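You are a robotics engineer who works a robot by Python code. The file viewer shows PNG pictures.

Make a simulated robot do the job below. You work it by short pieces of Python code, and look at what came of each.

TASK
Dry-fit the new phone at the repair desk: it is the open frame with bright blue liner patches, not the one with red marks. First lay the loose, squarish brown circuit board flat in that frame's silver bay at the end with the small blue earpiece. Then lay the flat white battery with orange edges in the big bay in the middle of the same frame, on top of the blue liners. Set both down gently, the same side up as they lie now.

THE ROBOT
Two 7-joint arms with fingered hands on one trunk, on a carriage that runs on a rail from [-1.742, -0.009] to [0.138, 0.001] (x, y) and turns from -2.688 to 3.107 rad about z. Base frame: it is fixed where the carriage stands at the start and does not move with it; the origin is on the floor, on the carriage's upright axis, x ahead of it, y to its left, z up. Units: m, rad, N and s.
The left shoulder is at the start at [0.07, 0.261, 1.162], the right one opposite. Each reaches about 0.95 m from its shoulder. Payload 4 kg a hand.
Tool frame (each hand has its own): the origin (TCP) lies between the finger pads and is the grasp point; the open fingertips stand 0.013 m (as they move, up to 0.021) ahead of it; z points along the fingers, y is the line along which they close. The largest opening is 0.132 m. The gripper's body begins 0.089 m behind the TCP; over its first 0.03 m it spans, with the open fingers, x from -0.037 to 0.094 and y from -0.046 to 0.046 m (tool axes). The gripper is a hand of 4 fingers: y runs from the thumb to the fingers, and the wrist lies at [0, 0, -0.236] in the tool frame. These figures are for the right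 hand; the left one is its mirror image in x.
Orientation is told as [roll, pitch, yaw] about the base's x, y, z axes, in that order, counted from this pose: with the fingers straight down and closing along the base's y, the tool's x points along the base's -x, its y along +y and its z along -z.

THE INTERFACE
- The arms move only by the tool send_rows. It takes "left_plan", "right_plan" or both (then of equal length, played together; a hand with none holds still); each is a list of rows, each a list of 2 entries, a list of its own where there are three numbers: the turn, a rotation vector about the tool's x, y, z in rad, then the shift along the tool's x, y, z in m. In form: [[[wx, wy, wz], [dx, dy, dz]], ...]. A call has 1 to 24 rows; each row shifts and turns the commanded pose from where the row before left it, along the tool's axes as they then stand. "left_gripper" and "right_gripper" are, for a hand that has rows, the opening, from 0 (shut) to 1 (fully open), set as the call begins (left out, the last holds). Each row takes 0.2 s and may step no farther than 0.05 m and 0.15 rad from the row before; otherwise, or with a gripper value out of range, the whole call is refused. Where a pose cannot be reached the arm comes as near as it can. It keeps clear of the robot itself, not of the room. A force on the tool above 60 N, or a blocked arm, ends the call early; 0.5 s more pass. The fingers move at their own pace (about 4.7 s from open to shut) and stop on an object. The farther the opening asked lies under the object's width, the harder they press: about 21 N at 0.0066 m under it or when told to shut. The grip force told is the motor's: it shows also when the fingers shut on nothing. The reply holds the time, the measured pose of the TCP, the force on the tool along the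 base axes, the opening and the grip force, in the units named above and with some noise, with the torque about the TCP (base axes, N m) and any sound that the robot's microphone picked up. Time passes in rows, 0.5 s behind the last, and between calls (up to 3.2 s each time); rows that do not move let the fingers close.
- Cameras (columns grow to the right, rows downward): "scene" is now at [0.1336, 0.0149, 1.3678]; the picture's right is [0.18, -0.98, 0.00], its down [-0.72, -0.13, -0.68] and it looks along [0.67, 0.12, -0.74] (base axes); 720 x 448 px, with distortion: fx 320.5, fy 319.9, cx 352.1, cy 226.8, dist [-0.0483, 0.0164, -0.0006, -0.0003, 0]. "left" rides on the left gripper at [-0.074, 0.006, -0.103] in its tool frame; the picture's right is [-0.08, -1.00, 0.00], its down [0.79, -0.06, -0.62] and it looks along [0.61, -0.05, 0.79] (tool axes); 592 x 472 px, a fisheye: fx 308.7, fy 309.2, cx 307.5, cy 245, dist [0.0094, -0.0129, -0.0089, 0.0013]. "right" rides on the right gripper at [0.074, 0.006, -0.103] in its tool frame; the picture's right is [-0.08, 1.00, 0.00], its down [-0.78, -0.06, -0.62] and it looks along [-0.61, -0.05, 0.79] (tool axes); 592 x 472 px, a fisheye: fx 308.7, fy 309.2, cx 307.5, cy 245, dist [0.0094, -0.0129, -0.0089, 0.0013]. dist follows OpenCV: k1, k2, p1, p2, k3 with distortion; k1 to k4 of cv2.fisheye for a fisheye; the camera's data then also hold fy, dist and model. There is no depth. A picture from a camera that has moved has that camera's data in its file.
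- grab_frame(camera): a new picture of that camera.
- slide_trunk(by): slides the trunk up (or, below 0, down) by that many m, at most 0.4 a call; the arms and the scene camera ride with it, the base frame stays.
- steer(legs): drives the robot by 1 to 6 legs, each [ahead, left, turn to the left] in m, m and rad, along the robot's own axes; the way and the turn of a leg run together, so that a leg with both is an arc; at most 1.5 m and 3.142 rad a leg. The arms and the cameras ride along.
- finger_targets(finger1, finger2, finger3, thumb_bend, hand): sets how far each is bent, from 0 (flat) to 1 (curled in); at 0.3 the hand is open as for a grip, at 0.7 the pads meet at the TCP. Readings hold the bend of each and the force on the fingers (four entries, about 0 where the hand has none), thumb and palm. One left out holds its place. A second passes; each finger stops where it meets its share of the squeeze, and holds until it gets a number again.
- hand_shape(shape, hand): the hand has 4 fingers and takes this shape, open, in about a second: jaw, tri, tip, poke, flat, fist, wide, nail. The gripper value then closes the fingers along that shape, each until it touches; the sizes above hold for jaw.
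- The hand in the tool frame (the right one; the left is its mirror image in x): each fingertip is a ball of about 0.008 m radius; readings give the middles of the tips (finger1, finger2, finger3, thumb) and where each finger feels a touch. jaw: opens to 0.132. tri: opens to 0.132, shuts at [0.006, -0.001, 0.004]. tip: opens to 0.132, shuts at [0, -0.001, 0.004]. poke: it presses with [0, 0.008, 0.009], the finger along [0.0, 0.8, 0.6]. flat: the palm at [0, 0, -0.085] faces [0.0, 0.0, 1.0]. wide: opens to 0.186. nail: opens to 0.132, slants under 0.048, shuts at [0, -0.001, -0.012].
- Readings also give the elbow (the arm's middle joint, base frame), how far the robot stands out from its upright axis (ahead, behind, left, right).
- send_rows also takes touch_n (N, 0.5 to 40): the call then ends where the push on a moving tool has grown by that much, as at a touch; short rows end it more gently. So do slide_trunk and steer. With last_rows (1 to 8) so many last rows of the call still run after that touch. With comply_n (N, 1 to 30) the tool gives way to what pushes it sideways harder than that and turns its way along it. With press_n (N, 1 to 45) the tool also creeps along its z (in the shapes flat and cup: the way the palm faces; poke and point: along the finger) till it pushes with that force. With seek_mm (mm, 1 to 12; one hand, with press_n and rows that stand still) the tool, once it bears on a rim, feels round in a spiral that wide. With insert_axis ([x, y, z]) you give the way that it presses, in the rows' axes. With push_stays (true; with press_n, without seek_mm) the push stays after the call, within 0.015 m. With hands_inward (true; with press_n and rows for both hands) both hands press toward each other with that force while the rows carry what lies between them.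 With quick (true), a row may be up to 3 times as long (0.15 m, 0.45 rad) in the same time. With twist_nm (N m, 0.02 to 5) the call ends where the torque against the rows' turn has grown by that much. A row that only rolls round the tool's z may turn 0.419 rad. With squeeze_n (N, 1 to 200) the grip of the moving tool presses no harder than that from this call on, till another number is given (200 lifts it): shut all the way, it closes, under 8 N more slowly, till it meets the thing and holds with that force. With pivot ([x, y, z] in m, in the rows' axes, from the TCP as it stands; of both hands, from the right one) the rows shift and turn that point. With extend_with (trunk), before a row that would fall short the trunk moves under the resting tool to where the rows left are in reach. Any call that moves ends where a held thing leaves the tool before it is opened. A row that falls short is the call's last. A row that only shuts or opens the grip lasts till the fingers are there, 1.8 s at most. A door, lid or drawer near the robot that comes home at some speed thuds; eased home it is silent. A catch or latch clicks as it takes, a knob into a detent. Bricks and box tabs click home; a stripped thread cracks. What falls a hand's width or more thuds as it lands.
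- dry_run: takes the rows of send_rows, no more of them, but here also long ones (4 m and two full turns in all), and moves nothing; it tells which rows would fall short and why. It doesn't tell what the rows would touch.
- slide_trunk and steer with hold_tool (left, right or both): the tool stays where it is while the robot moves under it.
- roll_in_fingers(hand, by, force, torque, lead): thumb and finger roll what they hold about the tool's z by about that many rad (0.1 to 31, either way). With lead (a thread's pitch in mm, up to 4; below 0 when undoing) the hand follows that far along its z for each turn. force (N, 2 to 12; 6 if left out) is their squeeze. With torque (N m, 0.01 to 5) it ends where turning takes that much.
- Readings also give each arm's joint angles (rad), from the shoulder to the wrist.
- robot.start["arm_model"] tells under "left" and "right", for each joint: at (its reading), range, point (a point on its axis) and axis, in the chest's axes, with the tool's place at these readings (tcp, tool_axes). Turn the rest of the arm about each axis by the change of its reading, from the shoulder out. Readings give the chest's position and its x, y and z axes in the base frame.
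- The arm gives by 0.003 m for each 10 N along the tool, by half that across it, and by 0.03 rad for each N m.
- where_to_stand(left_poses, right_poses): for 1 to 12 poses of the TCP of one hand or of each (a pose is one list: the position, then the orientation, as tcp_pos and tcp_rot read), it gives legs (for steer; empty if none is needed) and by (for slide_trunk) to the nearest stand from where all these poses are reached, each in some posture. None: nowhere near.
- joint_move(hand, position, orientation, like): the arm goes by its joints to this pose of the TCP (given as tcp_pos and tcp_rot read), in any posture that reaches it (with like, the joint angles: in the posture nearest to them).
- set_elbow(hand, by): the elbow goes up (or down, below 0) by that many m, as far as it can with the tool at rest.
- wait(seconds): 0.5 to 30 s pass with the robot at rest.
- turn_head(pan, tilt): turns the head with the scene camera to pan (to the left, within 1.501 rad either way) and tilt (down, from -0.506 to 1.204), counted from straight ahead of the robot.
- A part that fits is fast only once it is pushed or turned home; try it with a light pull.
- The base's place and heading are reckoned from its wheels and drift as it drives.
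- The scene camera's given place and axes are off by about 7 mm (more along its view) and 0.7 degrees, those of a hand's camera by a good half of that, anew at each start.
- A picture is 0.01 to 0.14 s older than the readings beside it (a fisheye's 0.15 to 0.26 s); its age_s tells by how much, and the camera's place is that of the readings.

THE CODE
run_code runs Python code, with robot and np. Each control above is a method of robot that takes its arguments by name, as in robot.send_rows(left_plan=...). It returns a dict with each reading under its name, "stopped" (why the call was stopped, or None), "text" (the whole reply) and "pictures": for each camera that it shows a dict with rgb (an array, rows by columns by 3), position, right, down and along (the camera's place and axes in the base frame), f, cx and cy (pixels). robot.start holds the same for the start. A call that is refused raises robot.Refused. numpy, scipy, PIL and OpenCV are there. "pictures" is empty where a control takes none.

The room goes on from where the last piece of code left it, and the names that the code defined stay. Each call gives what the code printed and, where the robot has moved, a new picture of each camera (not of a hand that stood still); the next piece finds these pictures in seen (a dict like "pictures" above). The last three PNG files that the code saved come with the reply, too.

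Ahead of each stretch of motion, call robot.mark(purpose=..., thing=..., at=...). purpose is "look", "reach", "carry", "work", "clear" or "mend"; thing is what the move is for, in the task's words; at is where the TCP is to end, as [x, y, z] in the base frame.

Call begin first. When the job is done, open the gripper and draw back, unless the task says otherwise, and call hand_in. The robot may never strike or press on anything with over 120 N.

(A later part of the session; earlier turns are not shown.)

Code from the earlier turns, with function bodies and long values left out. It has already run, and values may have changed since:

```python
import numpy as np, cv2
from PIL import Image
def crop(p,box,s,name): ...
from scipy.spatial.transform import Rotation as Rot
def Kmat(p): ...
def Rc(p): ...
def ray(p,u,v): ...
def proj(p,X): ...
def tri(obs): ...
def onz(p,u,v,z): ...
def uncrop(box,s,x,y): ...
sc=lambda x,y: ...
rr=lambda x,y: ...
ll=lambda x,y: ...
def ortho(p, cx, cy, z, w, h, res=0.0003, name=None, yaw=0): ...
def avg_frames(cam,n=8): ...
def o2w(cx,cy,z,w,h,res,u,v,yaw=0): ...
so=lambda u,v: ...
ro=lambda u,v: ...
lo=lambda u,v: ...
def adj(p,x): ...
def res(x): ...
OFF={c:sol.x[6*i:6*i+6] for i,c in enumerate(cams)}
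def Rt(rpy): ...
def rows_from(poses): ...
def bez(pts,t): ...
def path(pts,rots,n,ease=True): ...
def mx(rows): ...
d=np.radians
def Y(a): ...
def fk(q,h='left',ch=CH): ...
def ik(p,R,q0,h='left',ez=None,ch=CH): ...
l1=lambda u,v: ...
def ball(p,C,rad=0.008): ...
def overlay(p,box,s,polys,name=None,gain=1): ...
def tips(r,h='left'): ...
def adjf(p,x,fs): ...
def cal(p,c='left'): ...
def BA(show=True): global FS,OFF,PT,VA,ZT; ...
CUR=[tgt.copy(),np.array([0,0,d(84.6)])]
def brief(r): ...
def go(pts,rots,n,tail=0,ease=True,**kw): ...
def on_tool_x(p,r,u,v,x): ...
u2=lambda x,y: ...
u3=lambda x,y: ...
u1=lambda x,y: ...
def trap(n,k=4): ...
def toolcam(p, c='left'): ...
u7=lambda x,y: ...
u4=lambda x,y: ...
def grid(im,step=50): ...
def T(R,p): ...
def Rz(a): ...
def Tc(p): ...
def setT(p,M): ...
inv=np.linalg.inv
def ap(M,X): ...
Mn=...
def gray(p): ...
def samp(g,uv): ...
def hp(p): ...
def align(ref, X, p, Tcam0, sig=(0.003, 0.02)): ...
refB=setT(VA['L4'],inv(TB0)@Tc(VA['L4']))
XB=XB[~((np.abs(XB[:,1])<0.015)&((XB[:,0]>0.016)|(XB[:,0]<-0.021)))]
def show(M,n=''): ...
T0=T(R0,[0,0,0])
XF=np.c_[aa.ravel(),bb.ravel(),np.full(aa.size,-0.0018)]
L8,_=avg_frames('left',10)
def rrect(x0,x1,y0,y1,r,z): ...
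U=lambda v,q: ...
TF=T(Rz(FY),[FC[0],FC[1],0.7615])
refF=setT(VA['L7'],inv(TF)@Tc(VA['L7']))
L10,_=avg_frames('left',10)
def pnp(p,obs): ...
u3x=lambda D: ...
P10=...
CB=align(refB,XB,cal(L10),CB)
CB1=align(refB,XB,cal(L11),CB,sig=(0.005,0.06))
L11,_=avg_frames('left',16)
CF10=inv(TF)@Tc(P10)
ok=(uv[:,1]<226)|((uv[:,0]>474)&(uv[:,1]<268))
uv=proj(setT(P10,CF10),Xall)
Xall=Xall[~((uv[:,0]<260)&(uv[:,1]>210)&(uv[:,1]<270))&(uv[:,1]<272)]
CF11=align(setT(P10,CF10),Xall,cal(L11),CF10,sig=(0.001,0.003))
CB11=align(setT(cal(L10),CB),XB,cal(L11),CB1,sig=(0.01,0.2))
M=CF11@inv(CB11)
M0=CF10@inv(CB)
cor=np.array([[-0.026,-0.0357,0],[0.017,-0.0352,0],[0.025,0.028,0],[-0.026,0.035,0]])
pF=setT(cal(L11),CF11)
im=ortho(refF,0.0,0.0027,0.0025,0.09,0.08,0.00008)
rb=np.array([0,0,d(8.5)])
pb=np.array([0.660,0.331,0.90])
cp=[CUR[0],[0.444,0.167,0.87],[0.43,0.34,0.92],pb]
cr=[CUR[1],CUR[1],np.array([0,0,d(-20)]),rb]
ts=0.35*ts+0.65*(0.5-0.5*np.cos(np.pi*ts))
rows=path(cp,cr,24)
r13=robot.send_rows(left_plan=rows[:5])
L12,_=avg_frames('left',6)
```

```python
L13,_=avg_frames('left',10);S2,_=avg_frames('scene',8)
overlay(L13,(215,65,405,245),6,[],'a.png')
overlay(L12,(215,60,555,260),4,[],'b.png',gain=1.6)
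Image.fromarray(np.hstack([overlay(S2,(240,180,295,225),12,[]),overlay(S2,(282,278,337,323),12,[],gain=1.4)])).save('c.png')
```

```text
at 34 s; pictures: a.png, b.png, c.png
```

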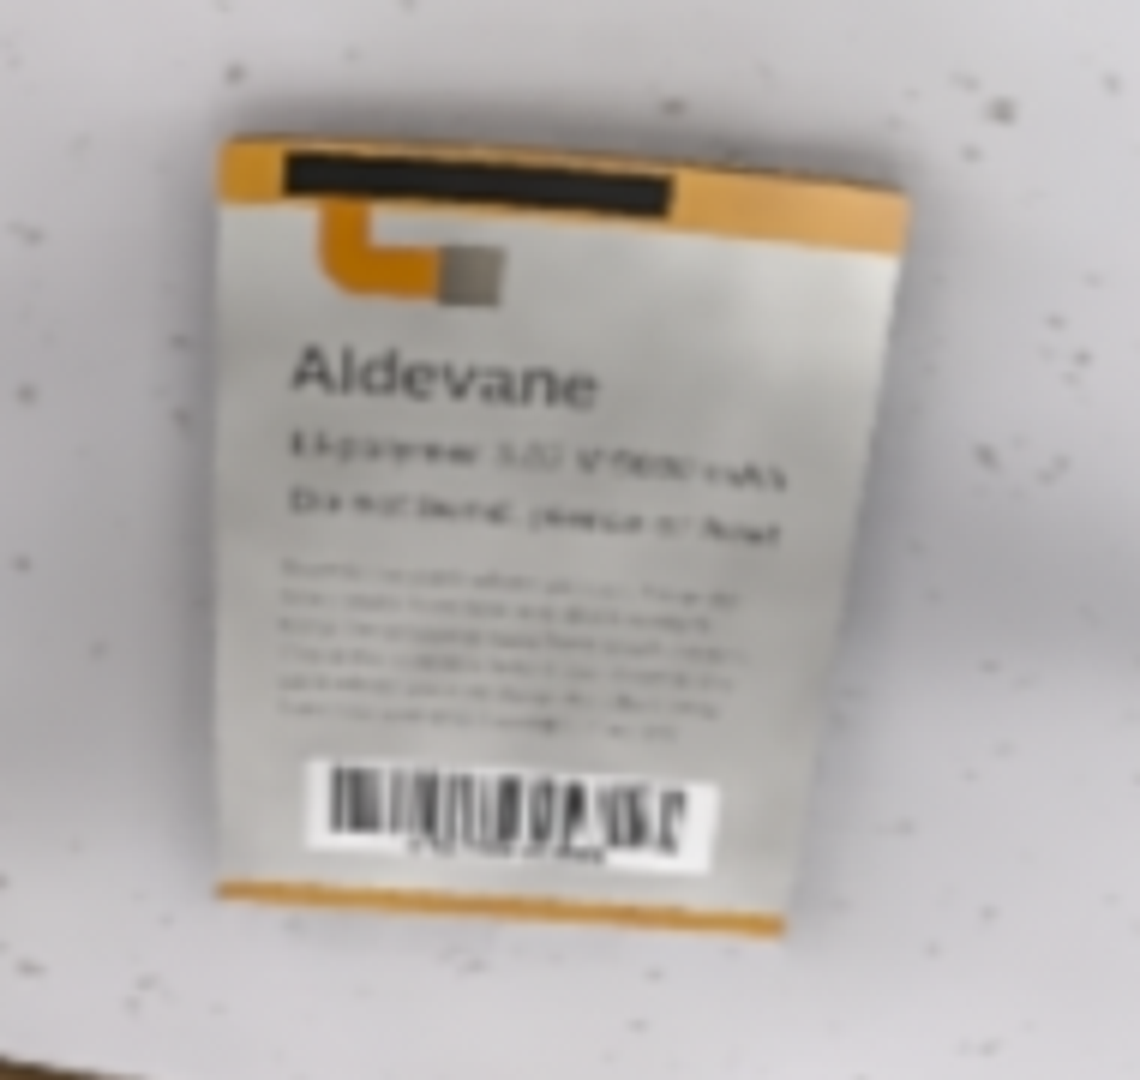

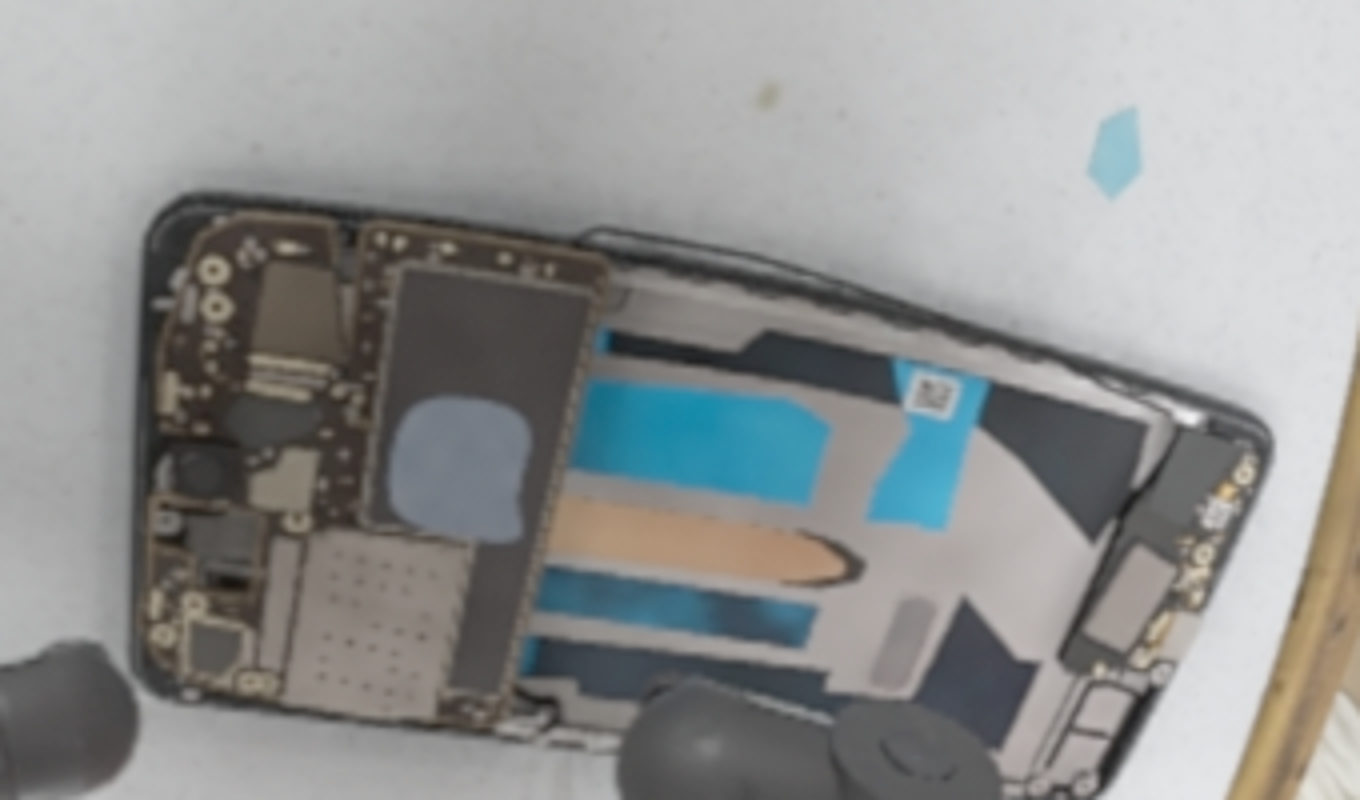

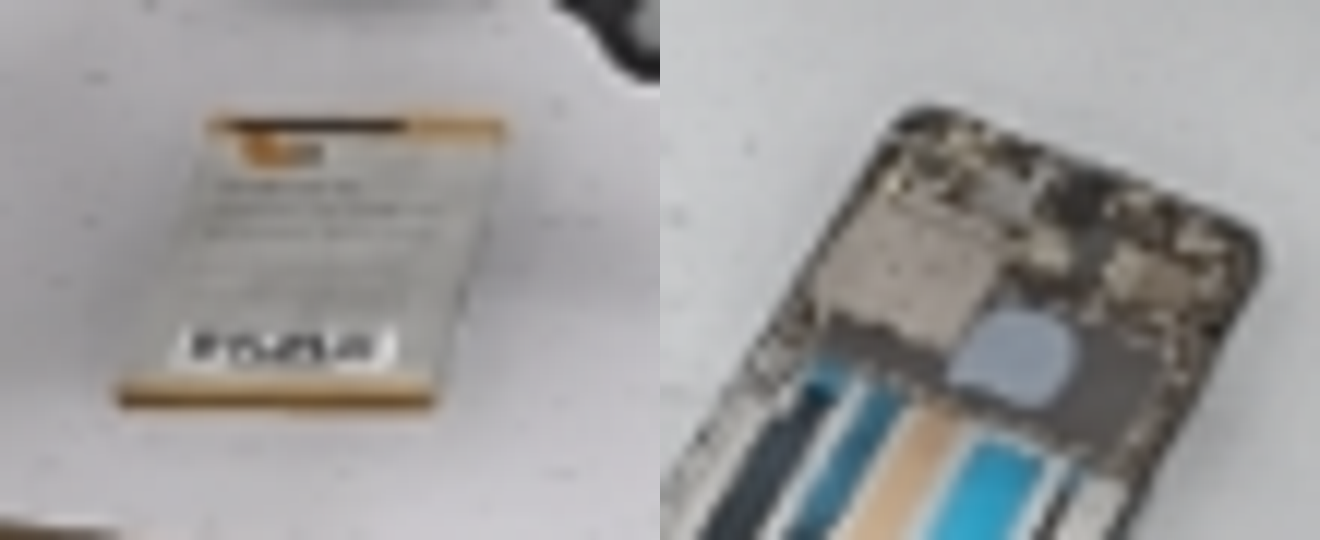

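```python
a13=lambda x,y:(cal(L13),)+uncrop((215,65),6,x,y)
s2=lambda x,y:(VA['scene'],)+uncrop((240,180),12,x,y)
c1=lambda x,y:(VA['L1'],)+uncrop((430,195),7,x,y)
for o in [[a13(307,848),s2(176,367),c1(862,259)],[a13(710,872),s2(396,367),c1(742,578)],[a13(718,786),s2(402,329),c1(806,563)],[a13(308,759),s2(186,328),c1(931,245)],[a13(672,197),s2(409,125)],[a13(470,276),s2(310,153)]]: print(*tri(o))
Image.fromarray(grid(ortho(cal(L13),0.667,0.333,0.8335,0.09,0.11,0.0001,yaw=d(8.5)))).save('a.png')
u12={k:uncrop((215,60),4,*q) for k,q in {'t_s10':(768,96),'t_blue':(1117,152),'qr':(933,394),'f1':(867,521),'f2':(946,530),'f3':(810,507),'f4':(831,429),'f5':(1092,543),'f6':(965,596),'f7':(770,329),'subring':(1245,470),'subdot':(1099,671),'wdot':(219,220)}.items()}
P12=pnp(cal(L12),u12);CF12=inv(TF)@Tc(P12)
MB=CF11@inv(CB11)
CB12=align(refB,XB,cal(L12),inv(MB)@CF12,sig=(0.005,0.06));show(CF12@inv(CB12),'board in frame')
Image.fromarray(grid(ortho(setT(P12,CF12),-0.05,0.0,0.0005,0.10,0.18,0.00015),100)).save('b.png')
```

```text
[0.6283 0.35   0.8329] [0.0011, 0.0015, 0.001]
[0.635  0.306  0.8327] [0.0012, 0.0014, 0.0011]
[0.6453 0.3079 0.8327] [0.0008, 0.001, 0.0005]
[0.639  0.3518 0.8328] [0.0008, 0.0011, 0.0007]
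[0.7057 0.3279 0.8323] [0.0013, 0.0013]
[0.6937 0.3451 0.8329] [0.0008, 0.0008]
pnp rms px 0.4181503787325535 [ 0.001  -0.0075  0.0049  0.0064 -0.0073  0.0246]
ncc 0.856 [ 0.0001 -0.0003  0.0013  0.0043 -0.0034 -0.0021]
board in frame [0.0023 0.0026 0.0008] [-2.9137  1.1878  0.4196]
at 34 s; pictures: a.png, b.png
```

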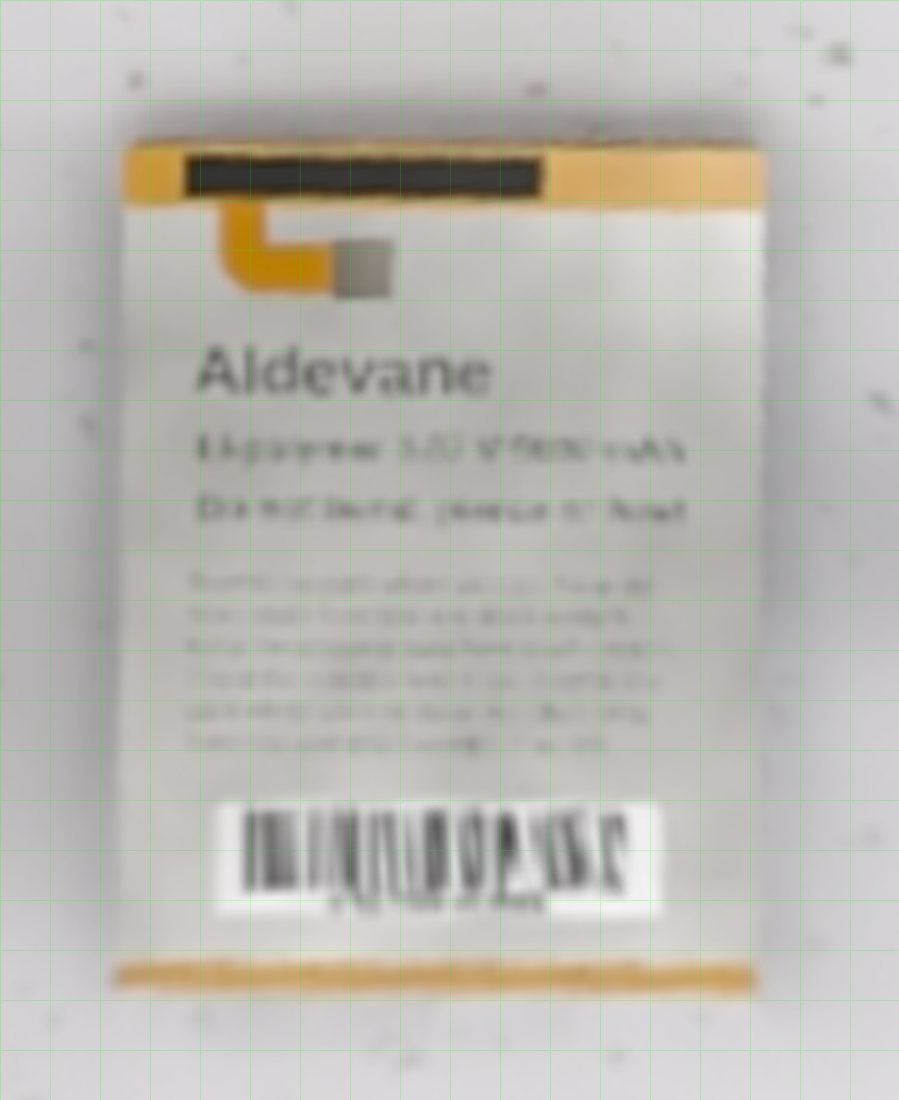

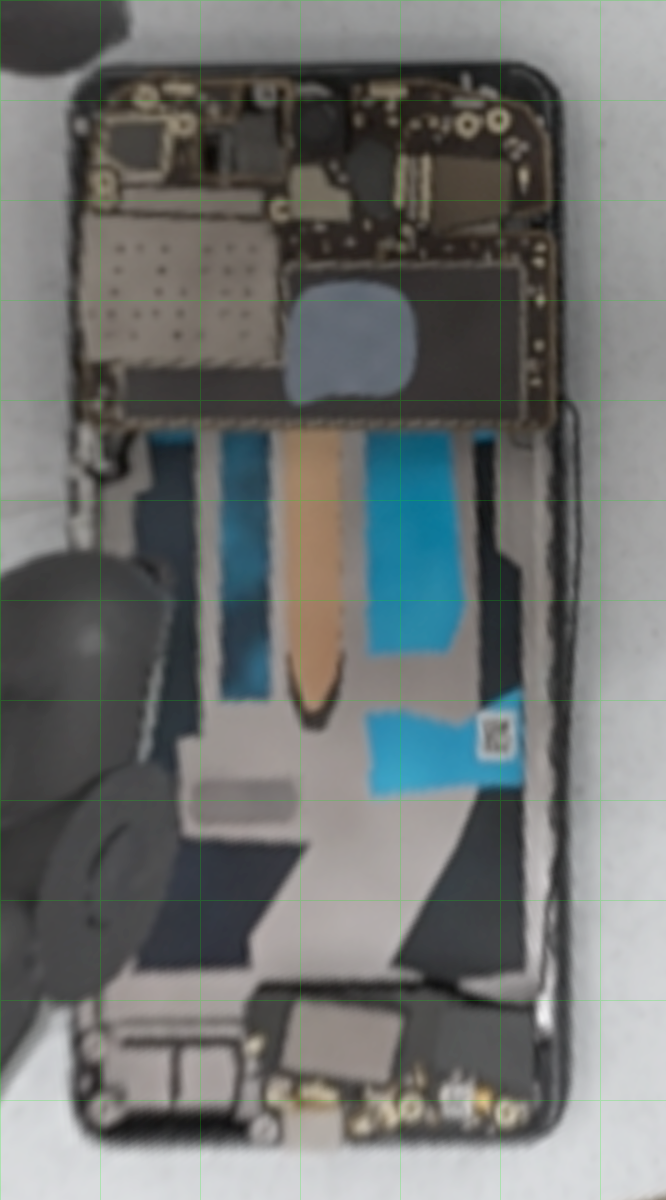

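```python
rb=np.array([0.002,-0.002,d(8.2)])
r16=go([[0.6642,0.335,0.875],[0.6642,0.335,0.856]],[rb,rb],10,left_gripper=0.076/0.132,squeeze_n=10,touch_n=3)
print(tips(r16))
```

```text
{'t': 36.3, 'stopped': None, 'left_tcp_pos': [0.6658, 0.3349, 0.856], 'left_tcp_rot': [0.002, -0.004, 0.14], 'left_wrist_force': [-0.1, -0.1, -0.6], 'left_ft_torque': [0.03, -0.03, 0.0], 'left_gripper_width': 0.0766, 'left_grip_force': 0.1, 'left_finger forces': [0.0, 0.0, 0.0, 0.1, 0.0, 0.1], 'left_fingertips': [[-0.0225, 0.0467, 0.0045], [-0.0005, 0.0457, 0.0053], [0.023, 0.0463, 0.005], [-0.001, -0.0484, 0.0045]], 'left_bend': [0.47, 0.47, 0.47, 0.47], 'left_joint angles': [1.328, 0.703, -1.309, 1.08, -1.785, 1.573, -1.08]}
[[0.6816 0.3843 0.8517]
 [0.6599 0.3802 0.8508]
 [0.6366 0.3776 0.851 ]
 [0.6736 0.2871 0.8514]]
at 36 s; pictures: scene, left
```

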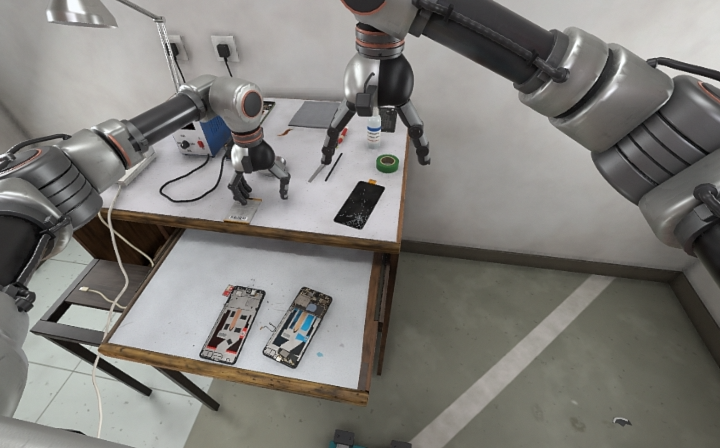

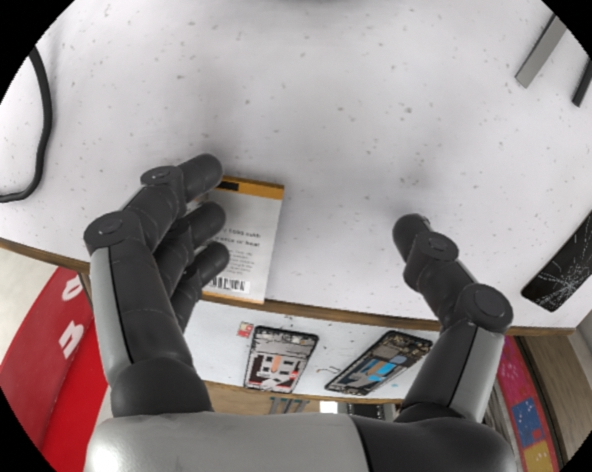

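```python
L14,_=avg_frames('left',10)
TA0=T(Rz(d(8.0)),[0.6652,0.3337,0.8335]);refA=setT(cal(L13),inv(TA0)@Tc(cal(L13)))
aa,bb=np.meshgrid(np.arange(-0.042,0.042,0.0007),np.arange(-0.027,0.027,0.0007));XA=np.c_[aa.ravel(),bb.ravel(),np.zeros(aa.size)]
CA=align(refA,XA,cal(L14),inv(TA0)@Tc(cal(L14)),sig=(0.005,0.005))
MT=Mn@T(Rot.from_rotvec(OFF['left'][3:]).as_matrix(),OFF['left'][:3])
show(T0@MT@inv(CA),'battery top in tool-down axes')
overlay(L14,(130,90,470,350),4,[(ball(cal(L14),C),'lime') for C in tips(r16)],'a.png',gain=1.2);
```

```text
ncc 0.082 [-0.0001  0.0012 -0.0037  0.003  -0.0027 -0.0013]
battery top in tool-down axes [ 0.0007 -0.0013 -0.0177] [-0.3081  0.3292  0.1281]
at 36 s; pictures: a.png
```

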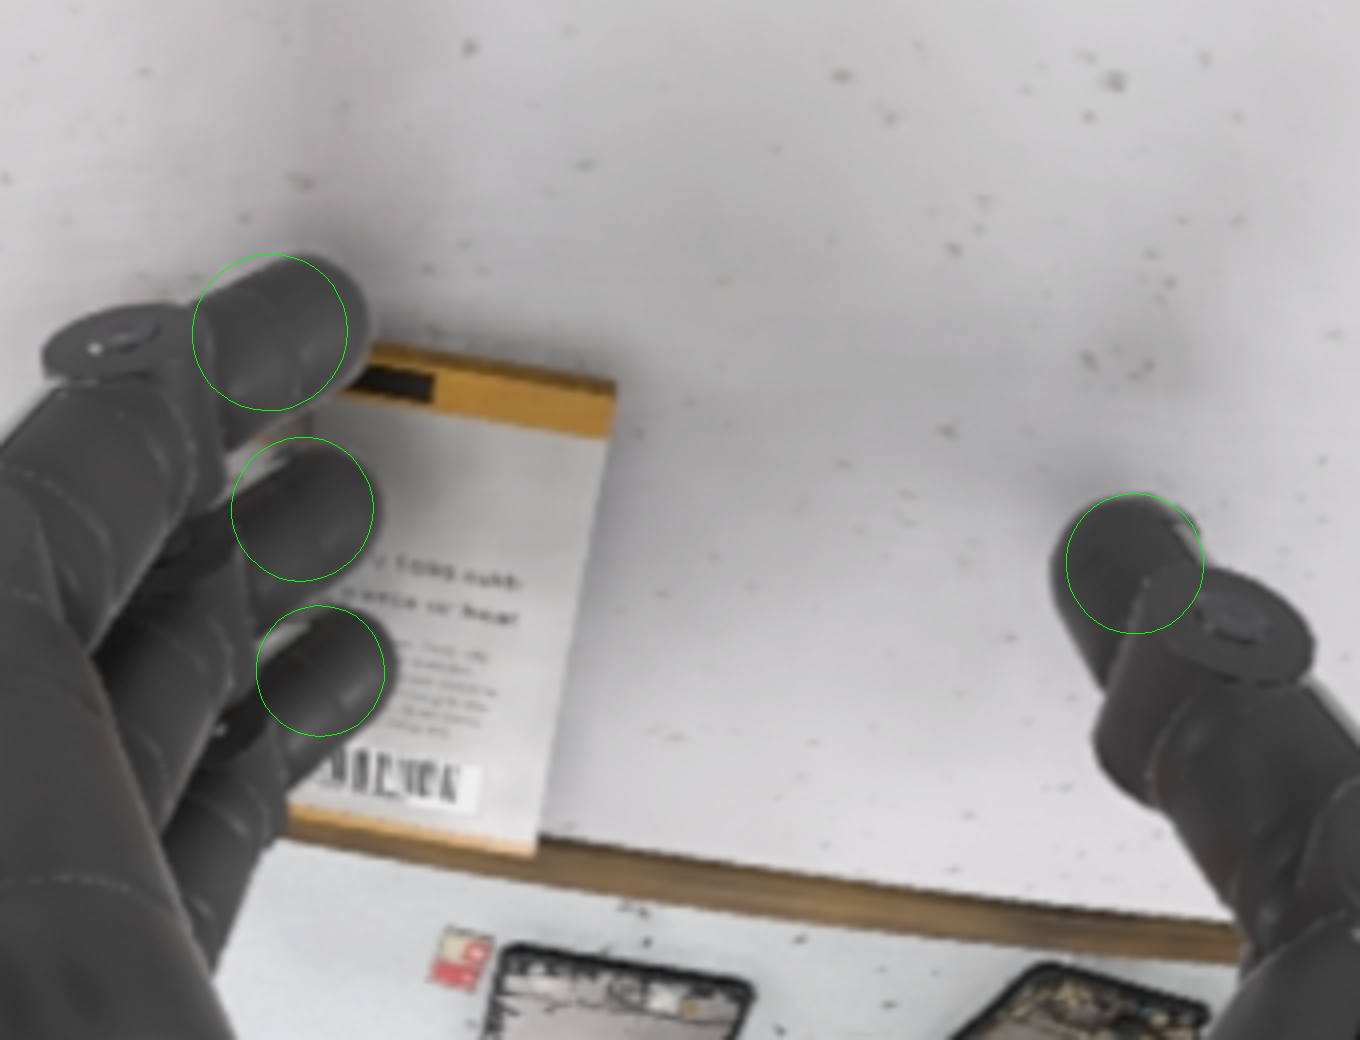

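```python
w=robot.wait(seconds=0.5);brief(w);print([ (k,v) for k,v in w.items() if 'touch' in k or 'sound' in k or 'mean' in k],[ (k,v) for k,v in r16.items() if 'touch' in k or 'sound' in k])
L15,_=avg_frames('left',10);S3,_=avg_frames('scene',8)
for p in [L14,L15]:
    pass
c=[onz(cal(L15),*uncrop((130,90),4,*q),0.8335) for q in [(617,393),(535,856)]];print(c,np.linalg.norm(c[0]-c[1]))
yaw=np.arctan2(*(c[0]-c[1])[[1,0]]);ctr=(c[0]+c[1])/2+Rz(yaw)@[0,0.032,0];print(ctr,np.degrees(yaw))
TA1=T(Rz(yaw),ctr)
for p in [L14,L15]:
    CA=align(refA,XA[XA[:,1]<-0.004],cal(p),inv(TA1)@Tc(cal(p)),sig=(0.005,0.005));show(Tc(cal(p))@inv(CA),'battery')
ps=dict(VA['scene']);ps['rgb']=S3['rgb']
Image.fromarray(np.hstack([grid(ortho(p,ctr[0],ctr[1],0.8335,0.14,0.16,0.0002,yaw=yaw)) for p in [cal(L15),ps]])).save('a.png')
df=np.abs(S3['rgb'].astype(float)-S2['rgb']).mean(2)
Image.fromarray(np.clip(df*4,0,255).astype(np.uint8)).resize((1440,896)).save('b.png')
```

```text
{'t': 36.8, 'stopped': None, 'left_tcp_pos': [0.6657, 0.3348, 0.8562], 'left_tcp_rot': [0.002, -0.004, 0.138], 'left_wrist_force': [0.2, 0.4, 0.1], 'left_ft_torque': [0.0, -0.01, 0.0], 'left_gripper_width': 0.0766, 'left_grip_force': 0.1, 'left_finger forces': [0.0, 0.0, 0.0, 0.0, 0.0, 0.1], 'left_fingertips': [[-0.0225, 0.0467, 0.0045], [-0.0005, 0.0457, 0.0053], [0.023, 0.0463, 0.005], [-0.001, -0.0484, 0.0045]], 'left_bend': [0.47, 0.47, 0.47, 0.47], 'left_joint angles': [1.328, 0.703, -1.309, 1.08, -1.785, 1.573, -1.08]}
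[('left_mean force', [0.16, -0.33, 0.35]), ('right_mean force', [-0.07, 0.33, 0.06])] []
[array([0.6717, 0.3476, 0.8335]), array([0.5885, 0.3466, 0.8335])] 0.0831667761711449
[0.6298 0.3791 0.8335] 0.6496657981225289
ncc 0.686 [ 0.0034 -0.0005  0.0038  0.0083 -0.0307  0.0027]
battery [0.6263 0.3795 0.8296] [-0.4762  1.7604  0.4875]
ncc 0.715 [ 0.003  -0.0003  0.001   0.0078 -0.0231  0.0015]
battery [0.6268 0.3794 0.8325] [-0.4508  1.3241  0.561 ]
at 37 s; pictures: scene, a.png, b.png
```

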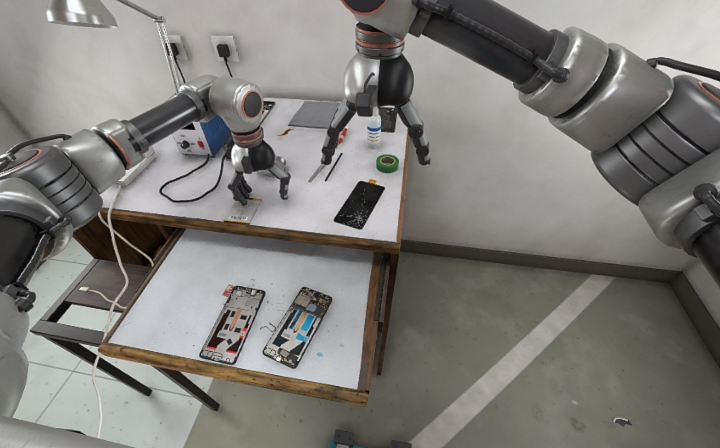

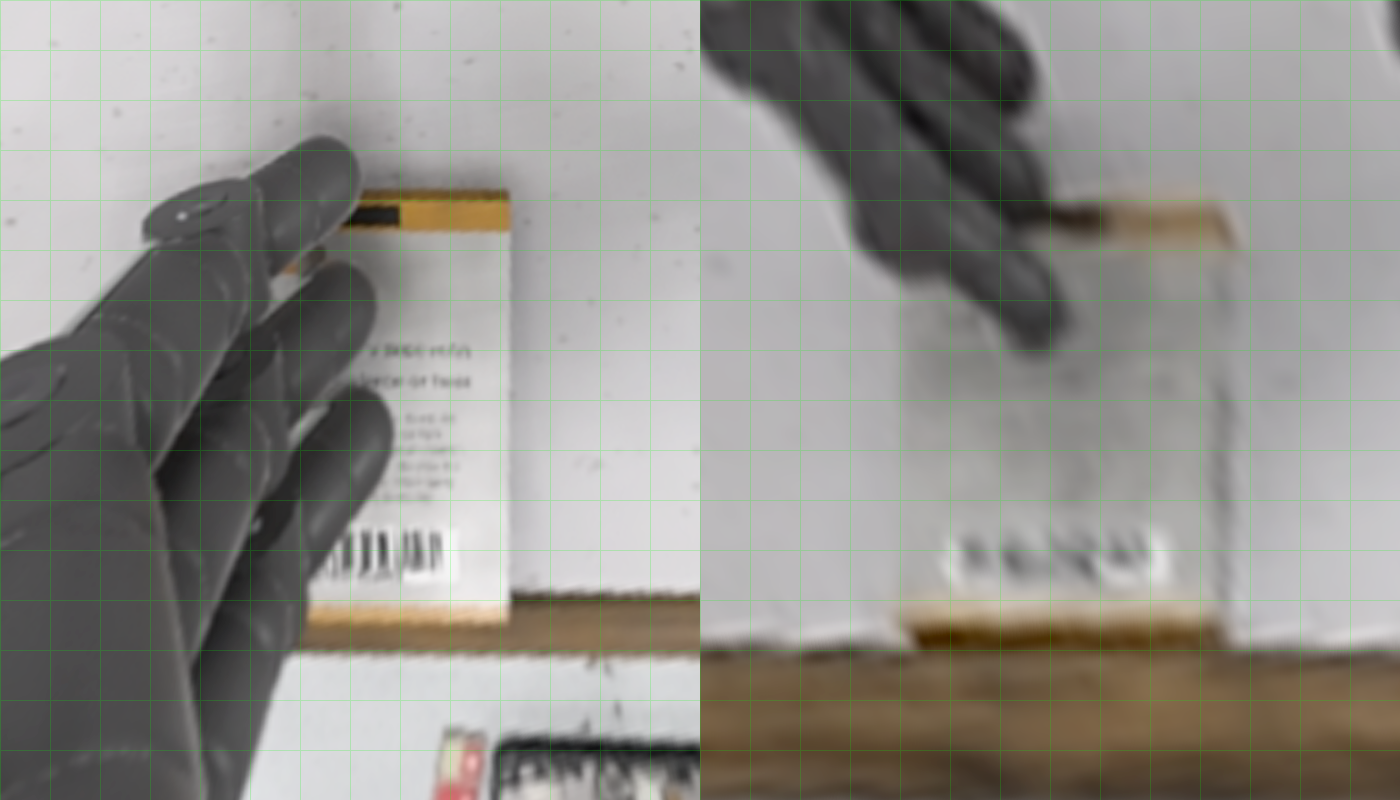

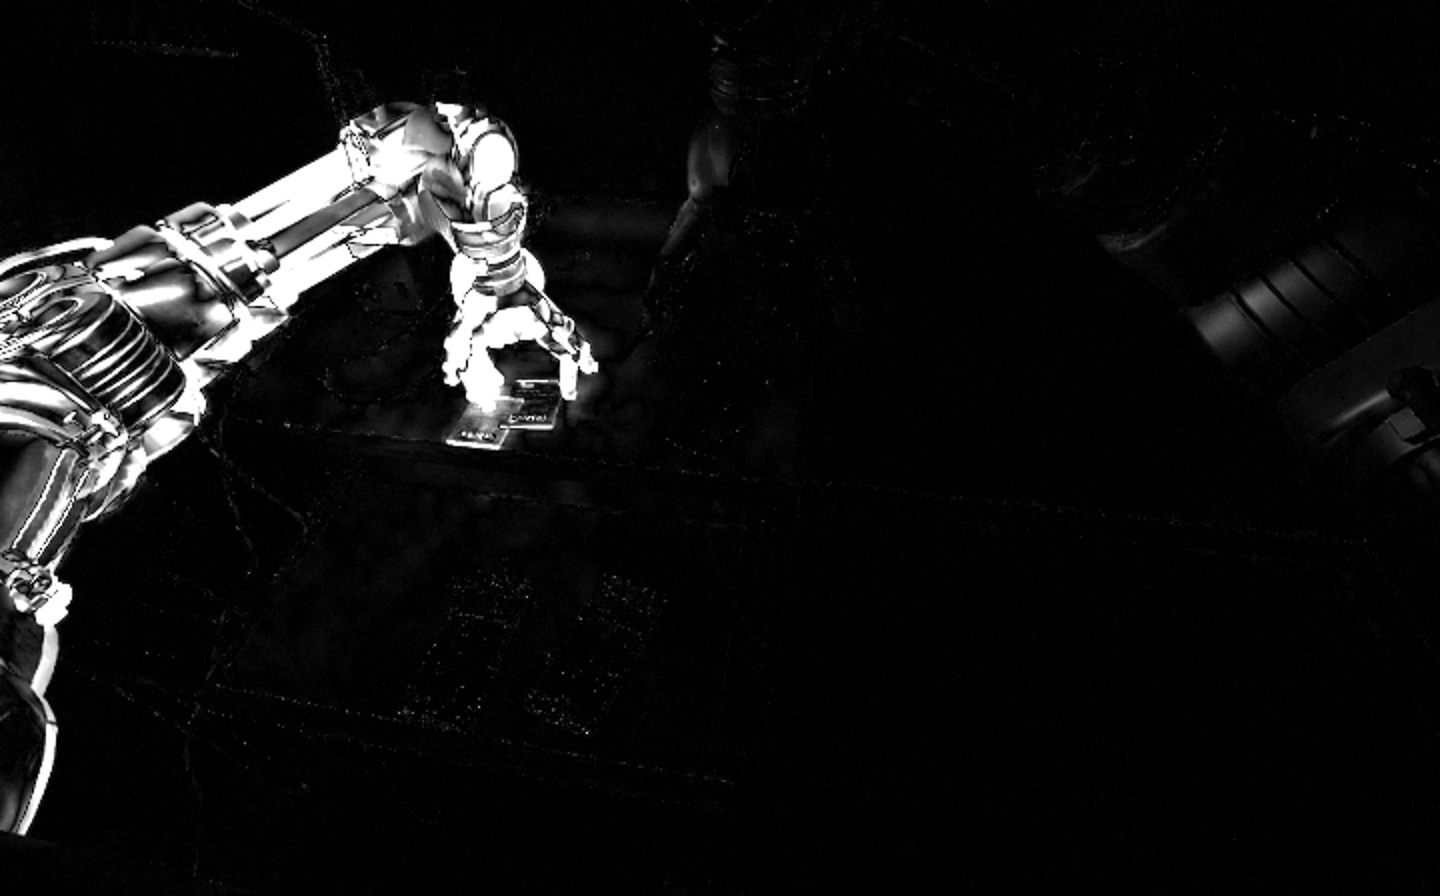

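```python
print([onz(cal(L15),*q,0.831) for q in [(50,110),(46,160),(36,190),(15,200)]])
robot.mark(purpose="reach",thing="white battery with orange edges",at=[0.628,0.380,0.842])
rb=np.array([0.0,0.002,d(0.7)])
r17=go([[0.645,0.358,0.866],[0.6275,0.3803,0.855]],[rb],7)
```

```text
[array([0.6983, 0.4829, 0.831 ]), array([0.6673, 0.4917, 0.831 ]), array([0.6448, 0.5084, 0.831 ]), array([0.6335, 0.5382, 0.831 ])]
{'t': 38.5, 'stopped': None, 'left_tcp_pos': [0.6291, 0.3794, 0.8553], 'left_tcp_rot': [0.002, 0.004, 0.012], 'left_wrist_force': [0.1, 0.6, -0.3], 'left_ft_torque': [0.01, -0.01, -0.02], 'left_gripper_width': 0.0766, 'left_grip_force': 0.1, 'left_finger forces': [0.0, 0.0, 0.1, 0.1, 0.1, 0.1], 'left_fingertips': [[-0.0225, 0.0467, 0.0045], [-0.0005, 0.0457, 0.0053], [0.023, 0.0463, 0.005], [-0.001, -0.0484, 0.0045]], 'left_bend': [0.47, 0.47, 0.47, 0.47], 'left_joint angles': [1.3, 0.852, -1.306, 1.218, -1.758, 1.571, -1.215]}
at 39 s; pictures: scene, left
```

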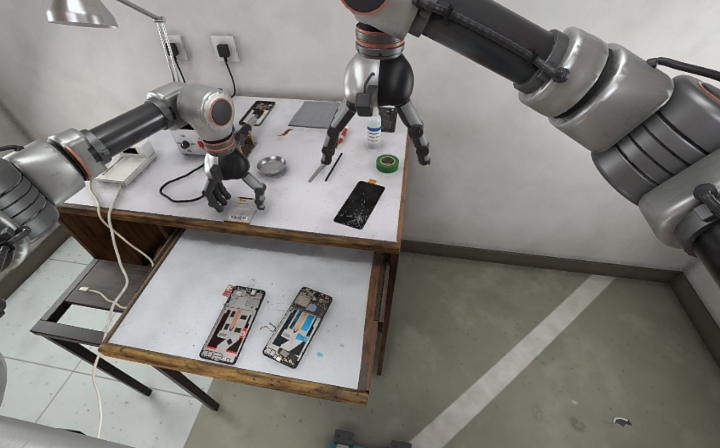

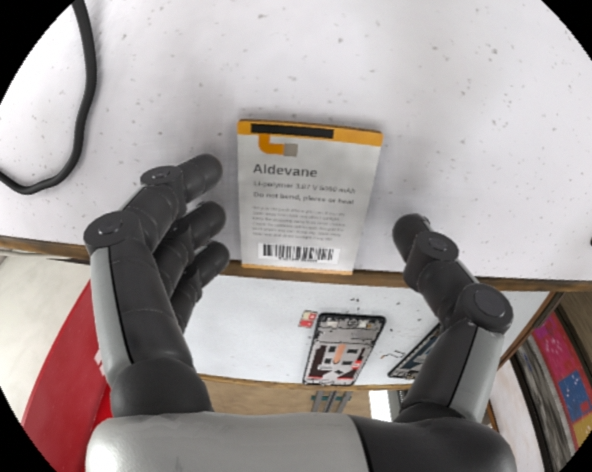

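```python
L16,_=avg_frames('left',10)
TA1=T(Rz(d(0.6)),[0.628,0.3793,0.8335])
CA=align(refA,XA,cal(L16),inv(TA1)@Tc(cal(L16)),sig=(0.005,0.005))
show(T0@MT@inv(CA),'battery top in tool-down axes')
overlay(L16,(130,90,470,350),4,[(ball(cal(L16),C),'lime') for C in tips(r17)],'a.png',gain=1.2);
```

```text
ncc 0.862 [ 0.002  -0.0036  0.002   0.0029 -0.0186  0.0117]
battery top in tool-down axes [-0.0022  0.0033 -0.023 ] [-0.2312  0.841  -0.7664]
at 39 s; pictures: a.png
```

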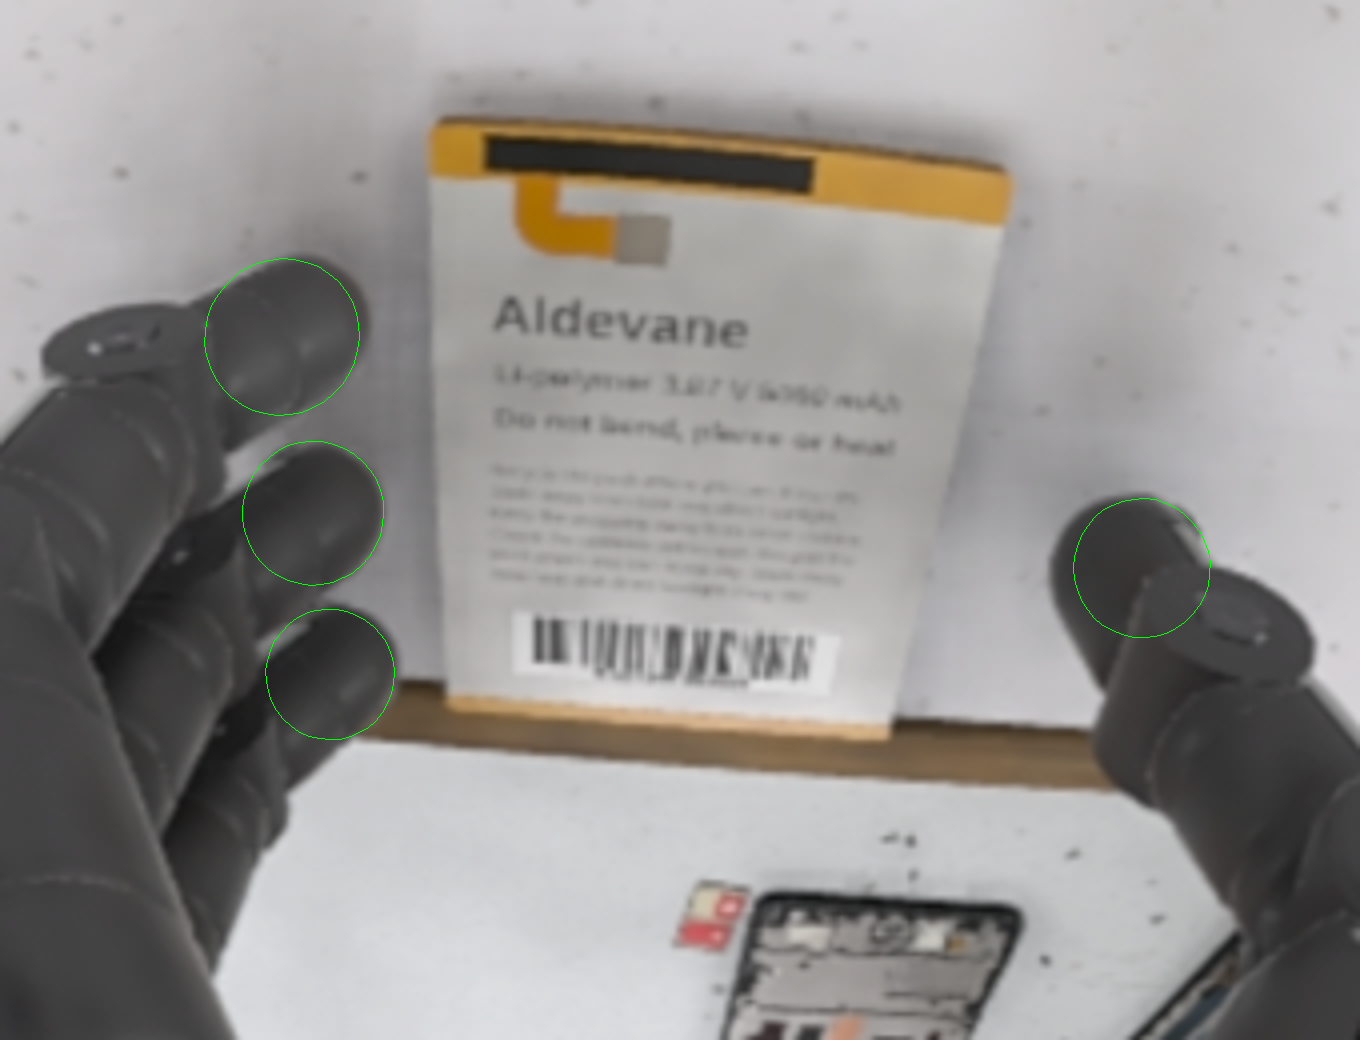

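```python
w=robot.wait(seconds=0.5)
L16,_=avg_frames('left',10)
CA=align(refA,XA,cal(L16),inv(TA1)@Tc(cal(L16)),sig=(0.005,0.005))
show(T0@MT@inv(CA),'battery top in tool-down axes');print(w['left_tcp_pos'],w['left_tcp_rot'])
Image.fromarray(grid(ortho(cal(L16),0.628,0.3793,0.8335,0.09,0.11,0.0001,yaw=d(0.6)))).save('a.png')
```

```text
ncc 0.851 [ 0.0006 -0.0007  0.0008  0.0024 -0.0163  0.0046]
battery top in tool-down axes [-0.0007  0.0007 -0.0217] [-0.2059  0.6466 -0.3664]
[0.6292, 0.3792, 0.8552] [0.002, 0.004, 0.012]
at 39 s; pictures: scene, a.png
```

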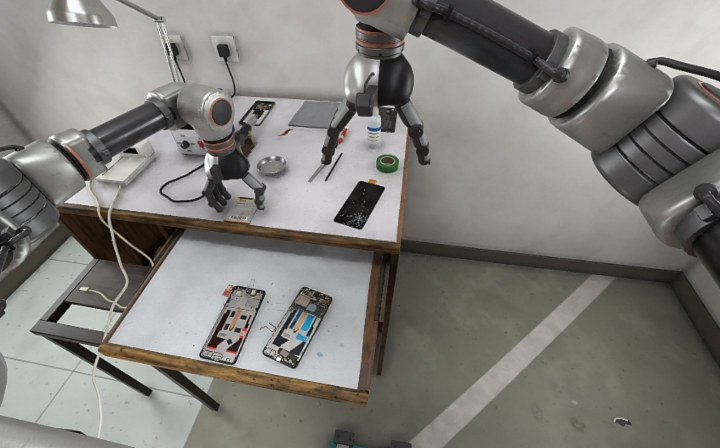

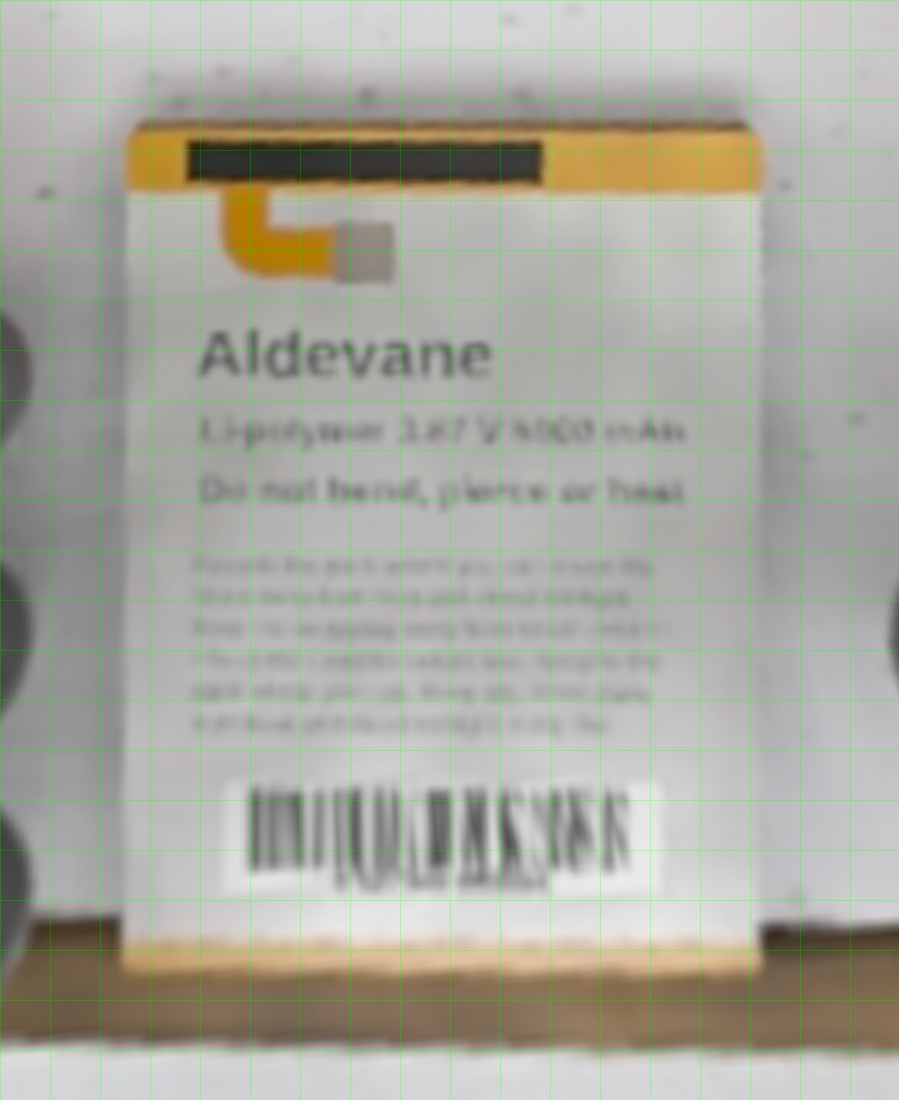

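```python
p1=np.array([0.627,0.3815,0.845])
rows=path([CUR[0],p1],[CUR[1],CUR[1]],3,ease=False)+path([p1,p1+[0,0,-0.007]],[CUR[1],CUR[1]],7,ease=False)
r18=robot.send_rows(left_plan=rows,touch_n=2,left_gripper=0.070/0.132);brief(r18)
print([ (k,v) for k,v in r18.items() if 'touch' in k or 'sound' in k or 'mean' in k])
CUR[0]=np.array([p1[0],p1[1],r18['left_tcp_pos'][2]])
L17,_=avg_frames('left',10)
overlay(L17,(130,90,470,350),4,[],'a.png',gain=1.2);
```

```text
{'t': 40.8, 'stopped': "stopped in row 6 (left hand): the force on the tool changed by as much as was asked; the commanded pose now lies on the row's line, as far along as the tool got", 'left_tcp_pos': [0.6277, 0.3795, 0.8437], 'left_tcp_rot': [0.004, 0.004, 0.012], 'left_wrist_force': [-0.9, -0.4, -0.5], 'left_ft_torque': [0.01, -0.04, -0.02], 'left_gripper_width': 0.0707, 'left_grip_force': 0.0, 'left_finger forces': [0.0, 0.2, 0.1, 0.1, 0.0, 0.0], 'left_fingertips': [[-0.0231, 0.0435, 0.005], [0.0, 0.0434, 0.0052], [0.0224, 0.0432, 0.0047], [0.0, -0.0447, 0.0032]], 'left_bend': [0.49, 0.49, 0.49, 0.48], 'left_joint angles': [1.285, 0.852, -1.309, 1.216, -1.763, 1.553, -1.216]}
[]
at 41 s; pictures: scene, left, a.png
```

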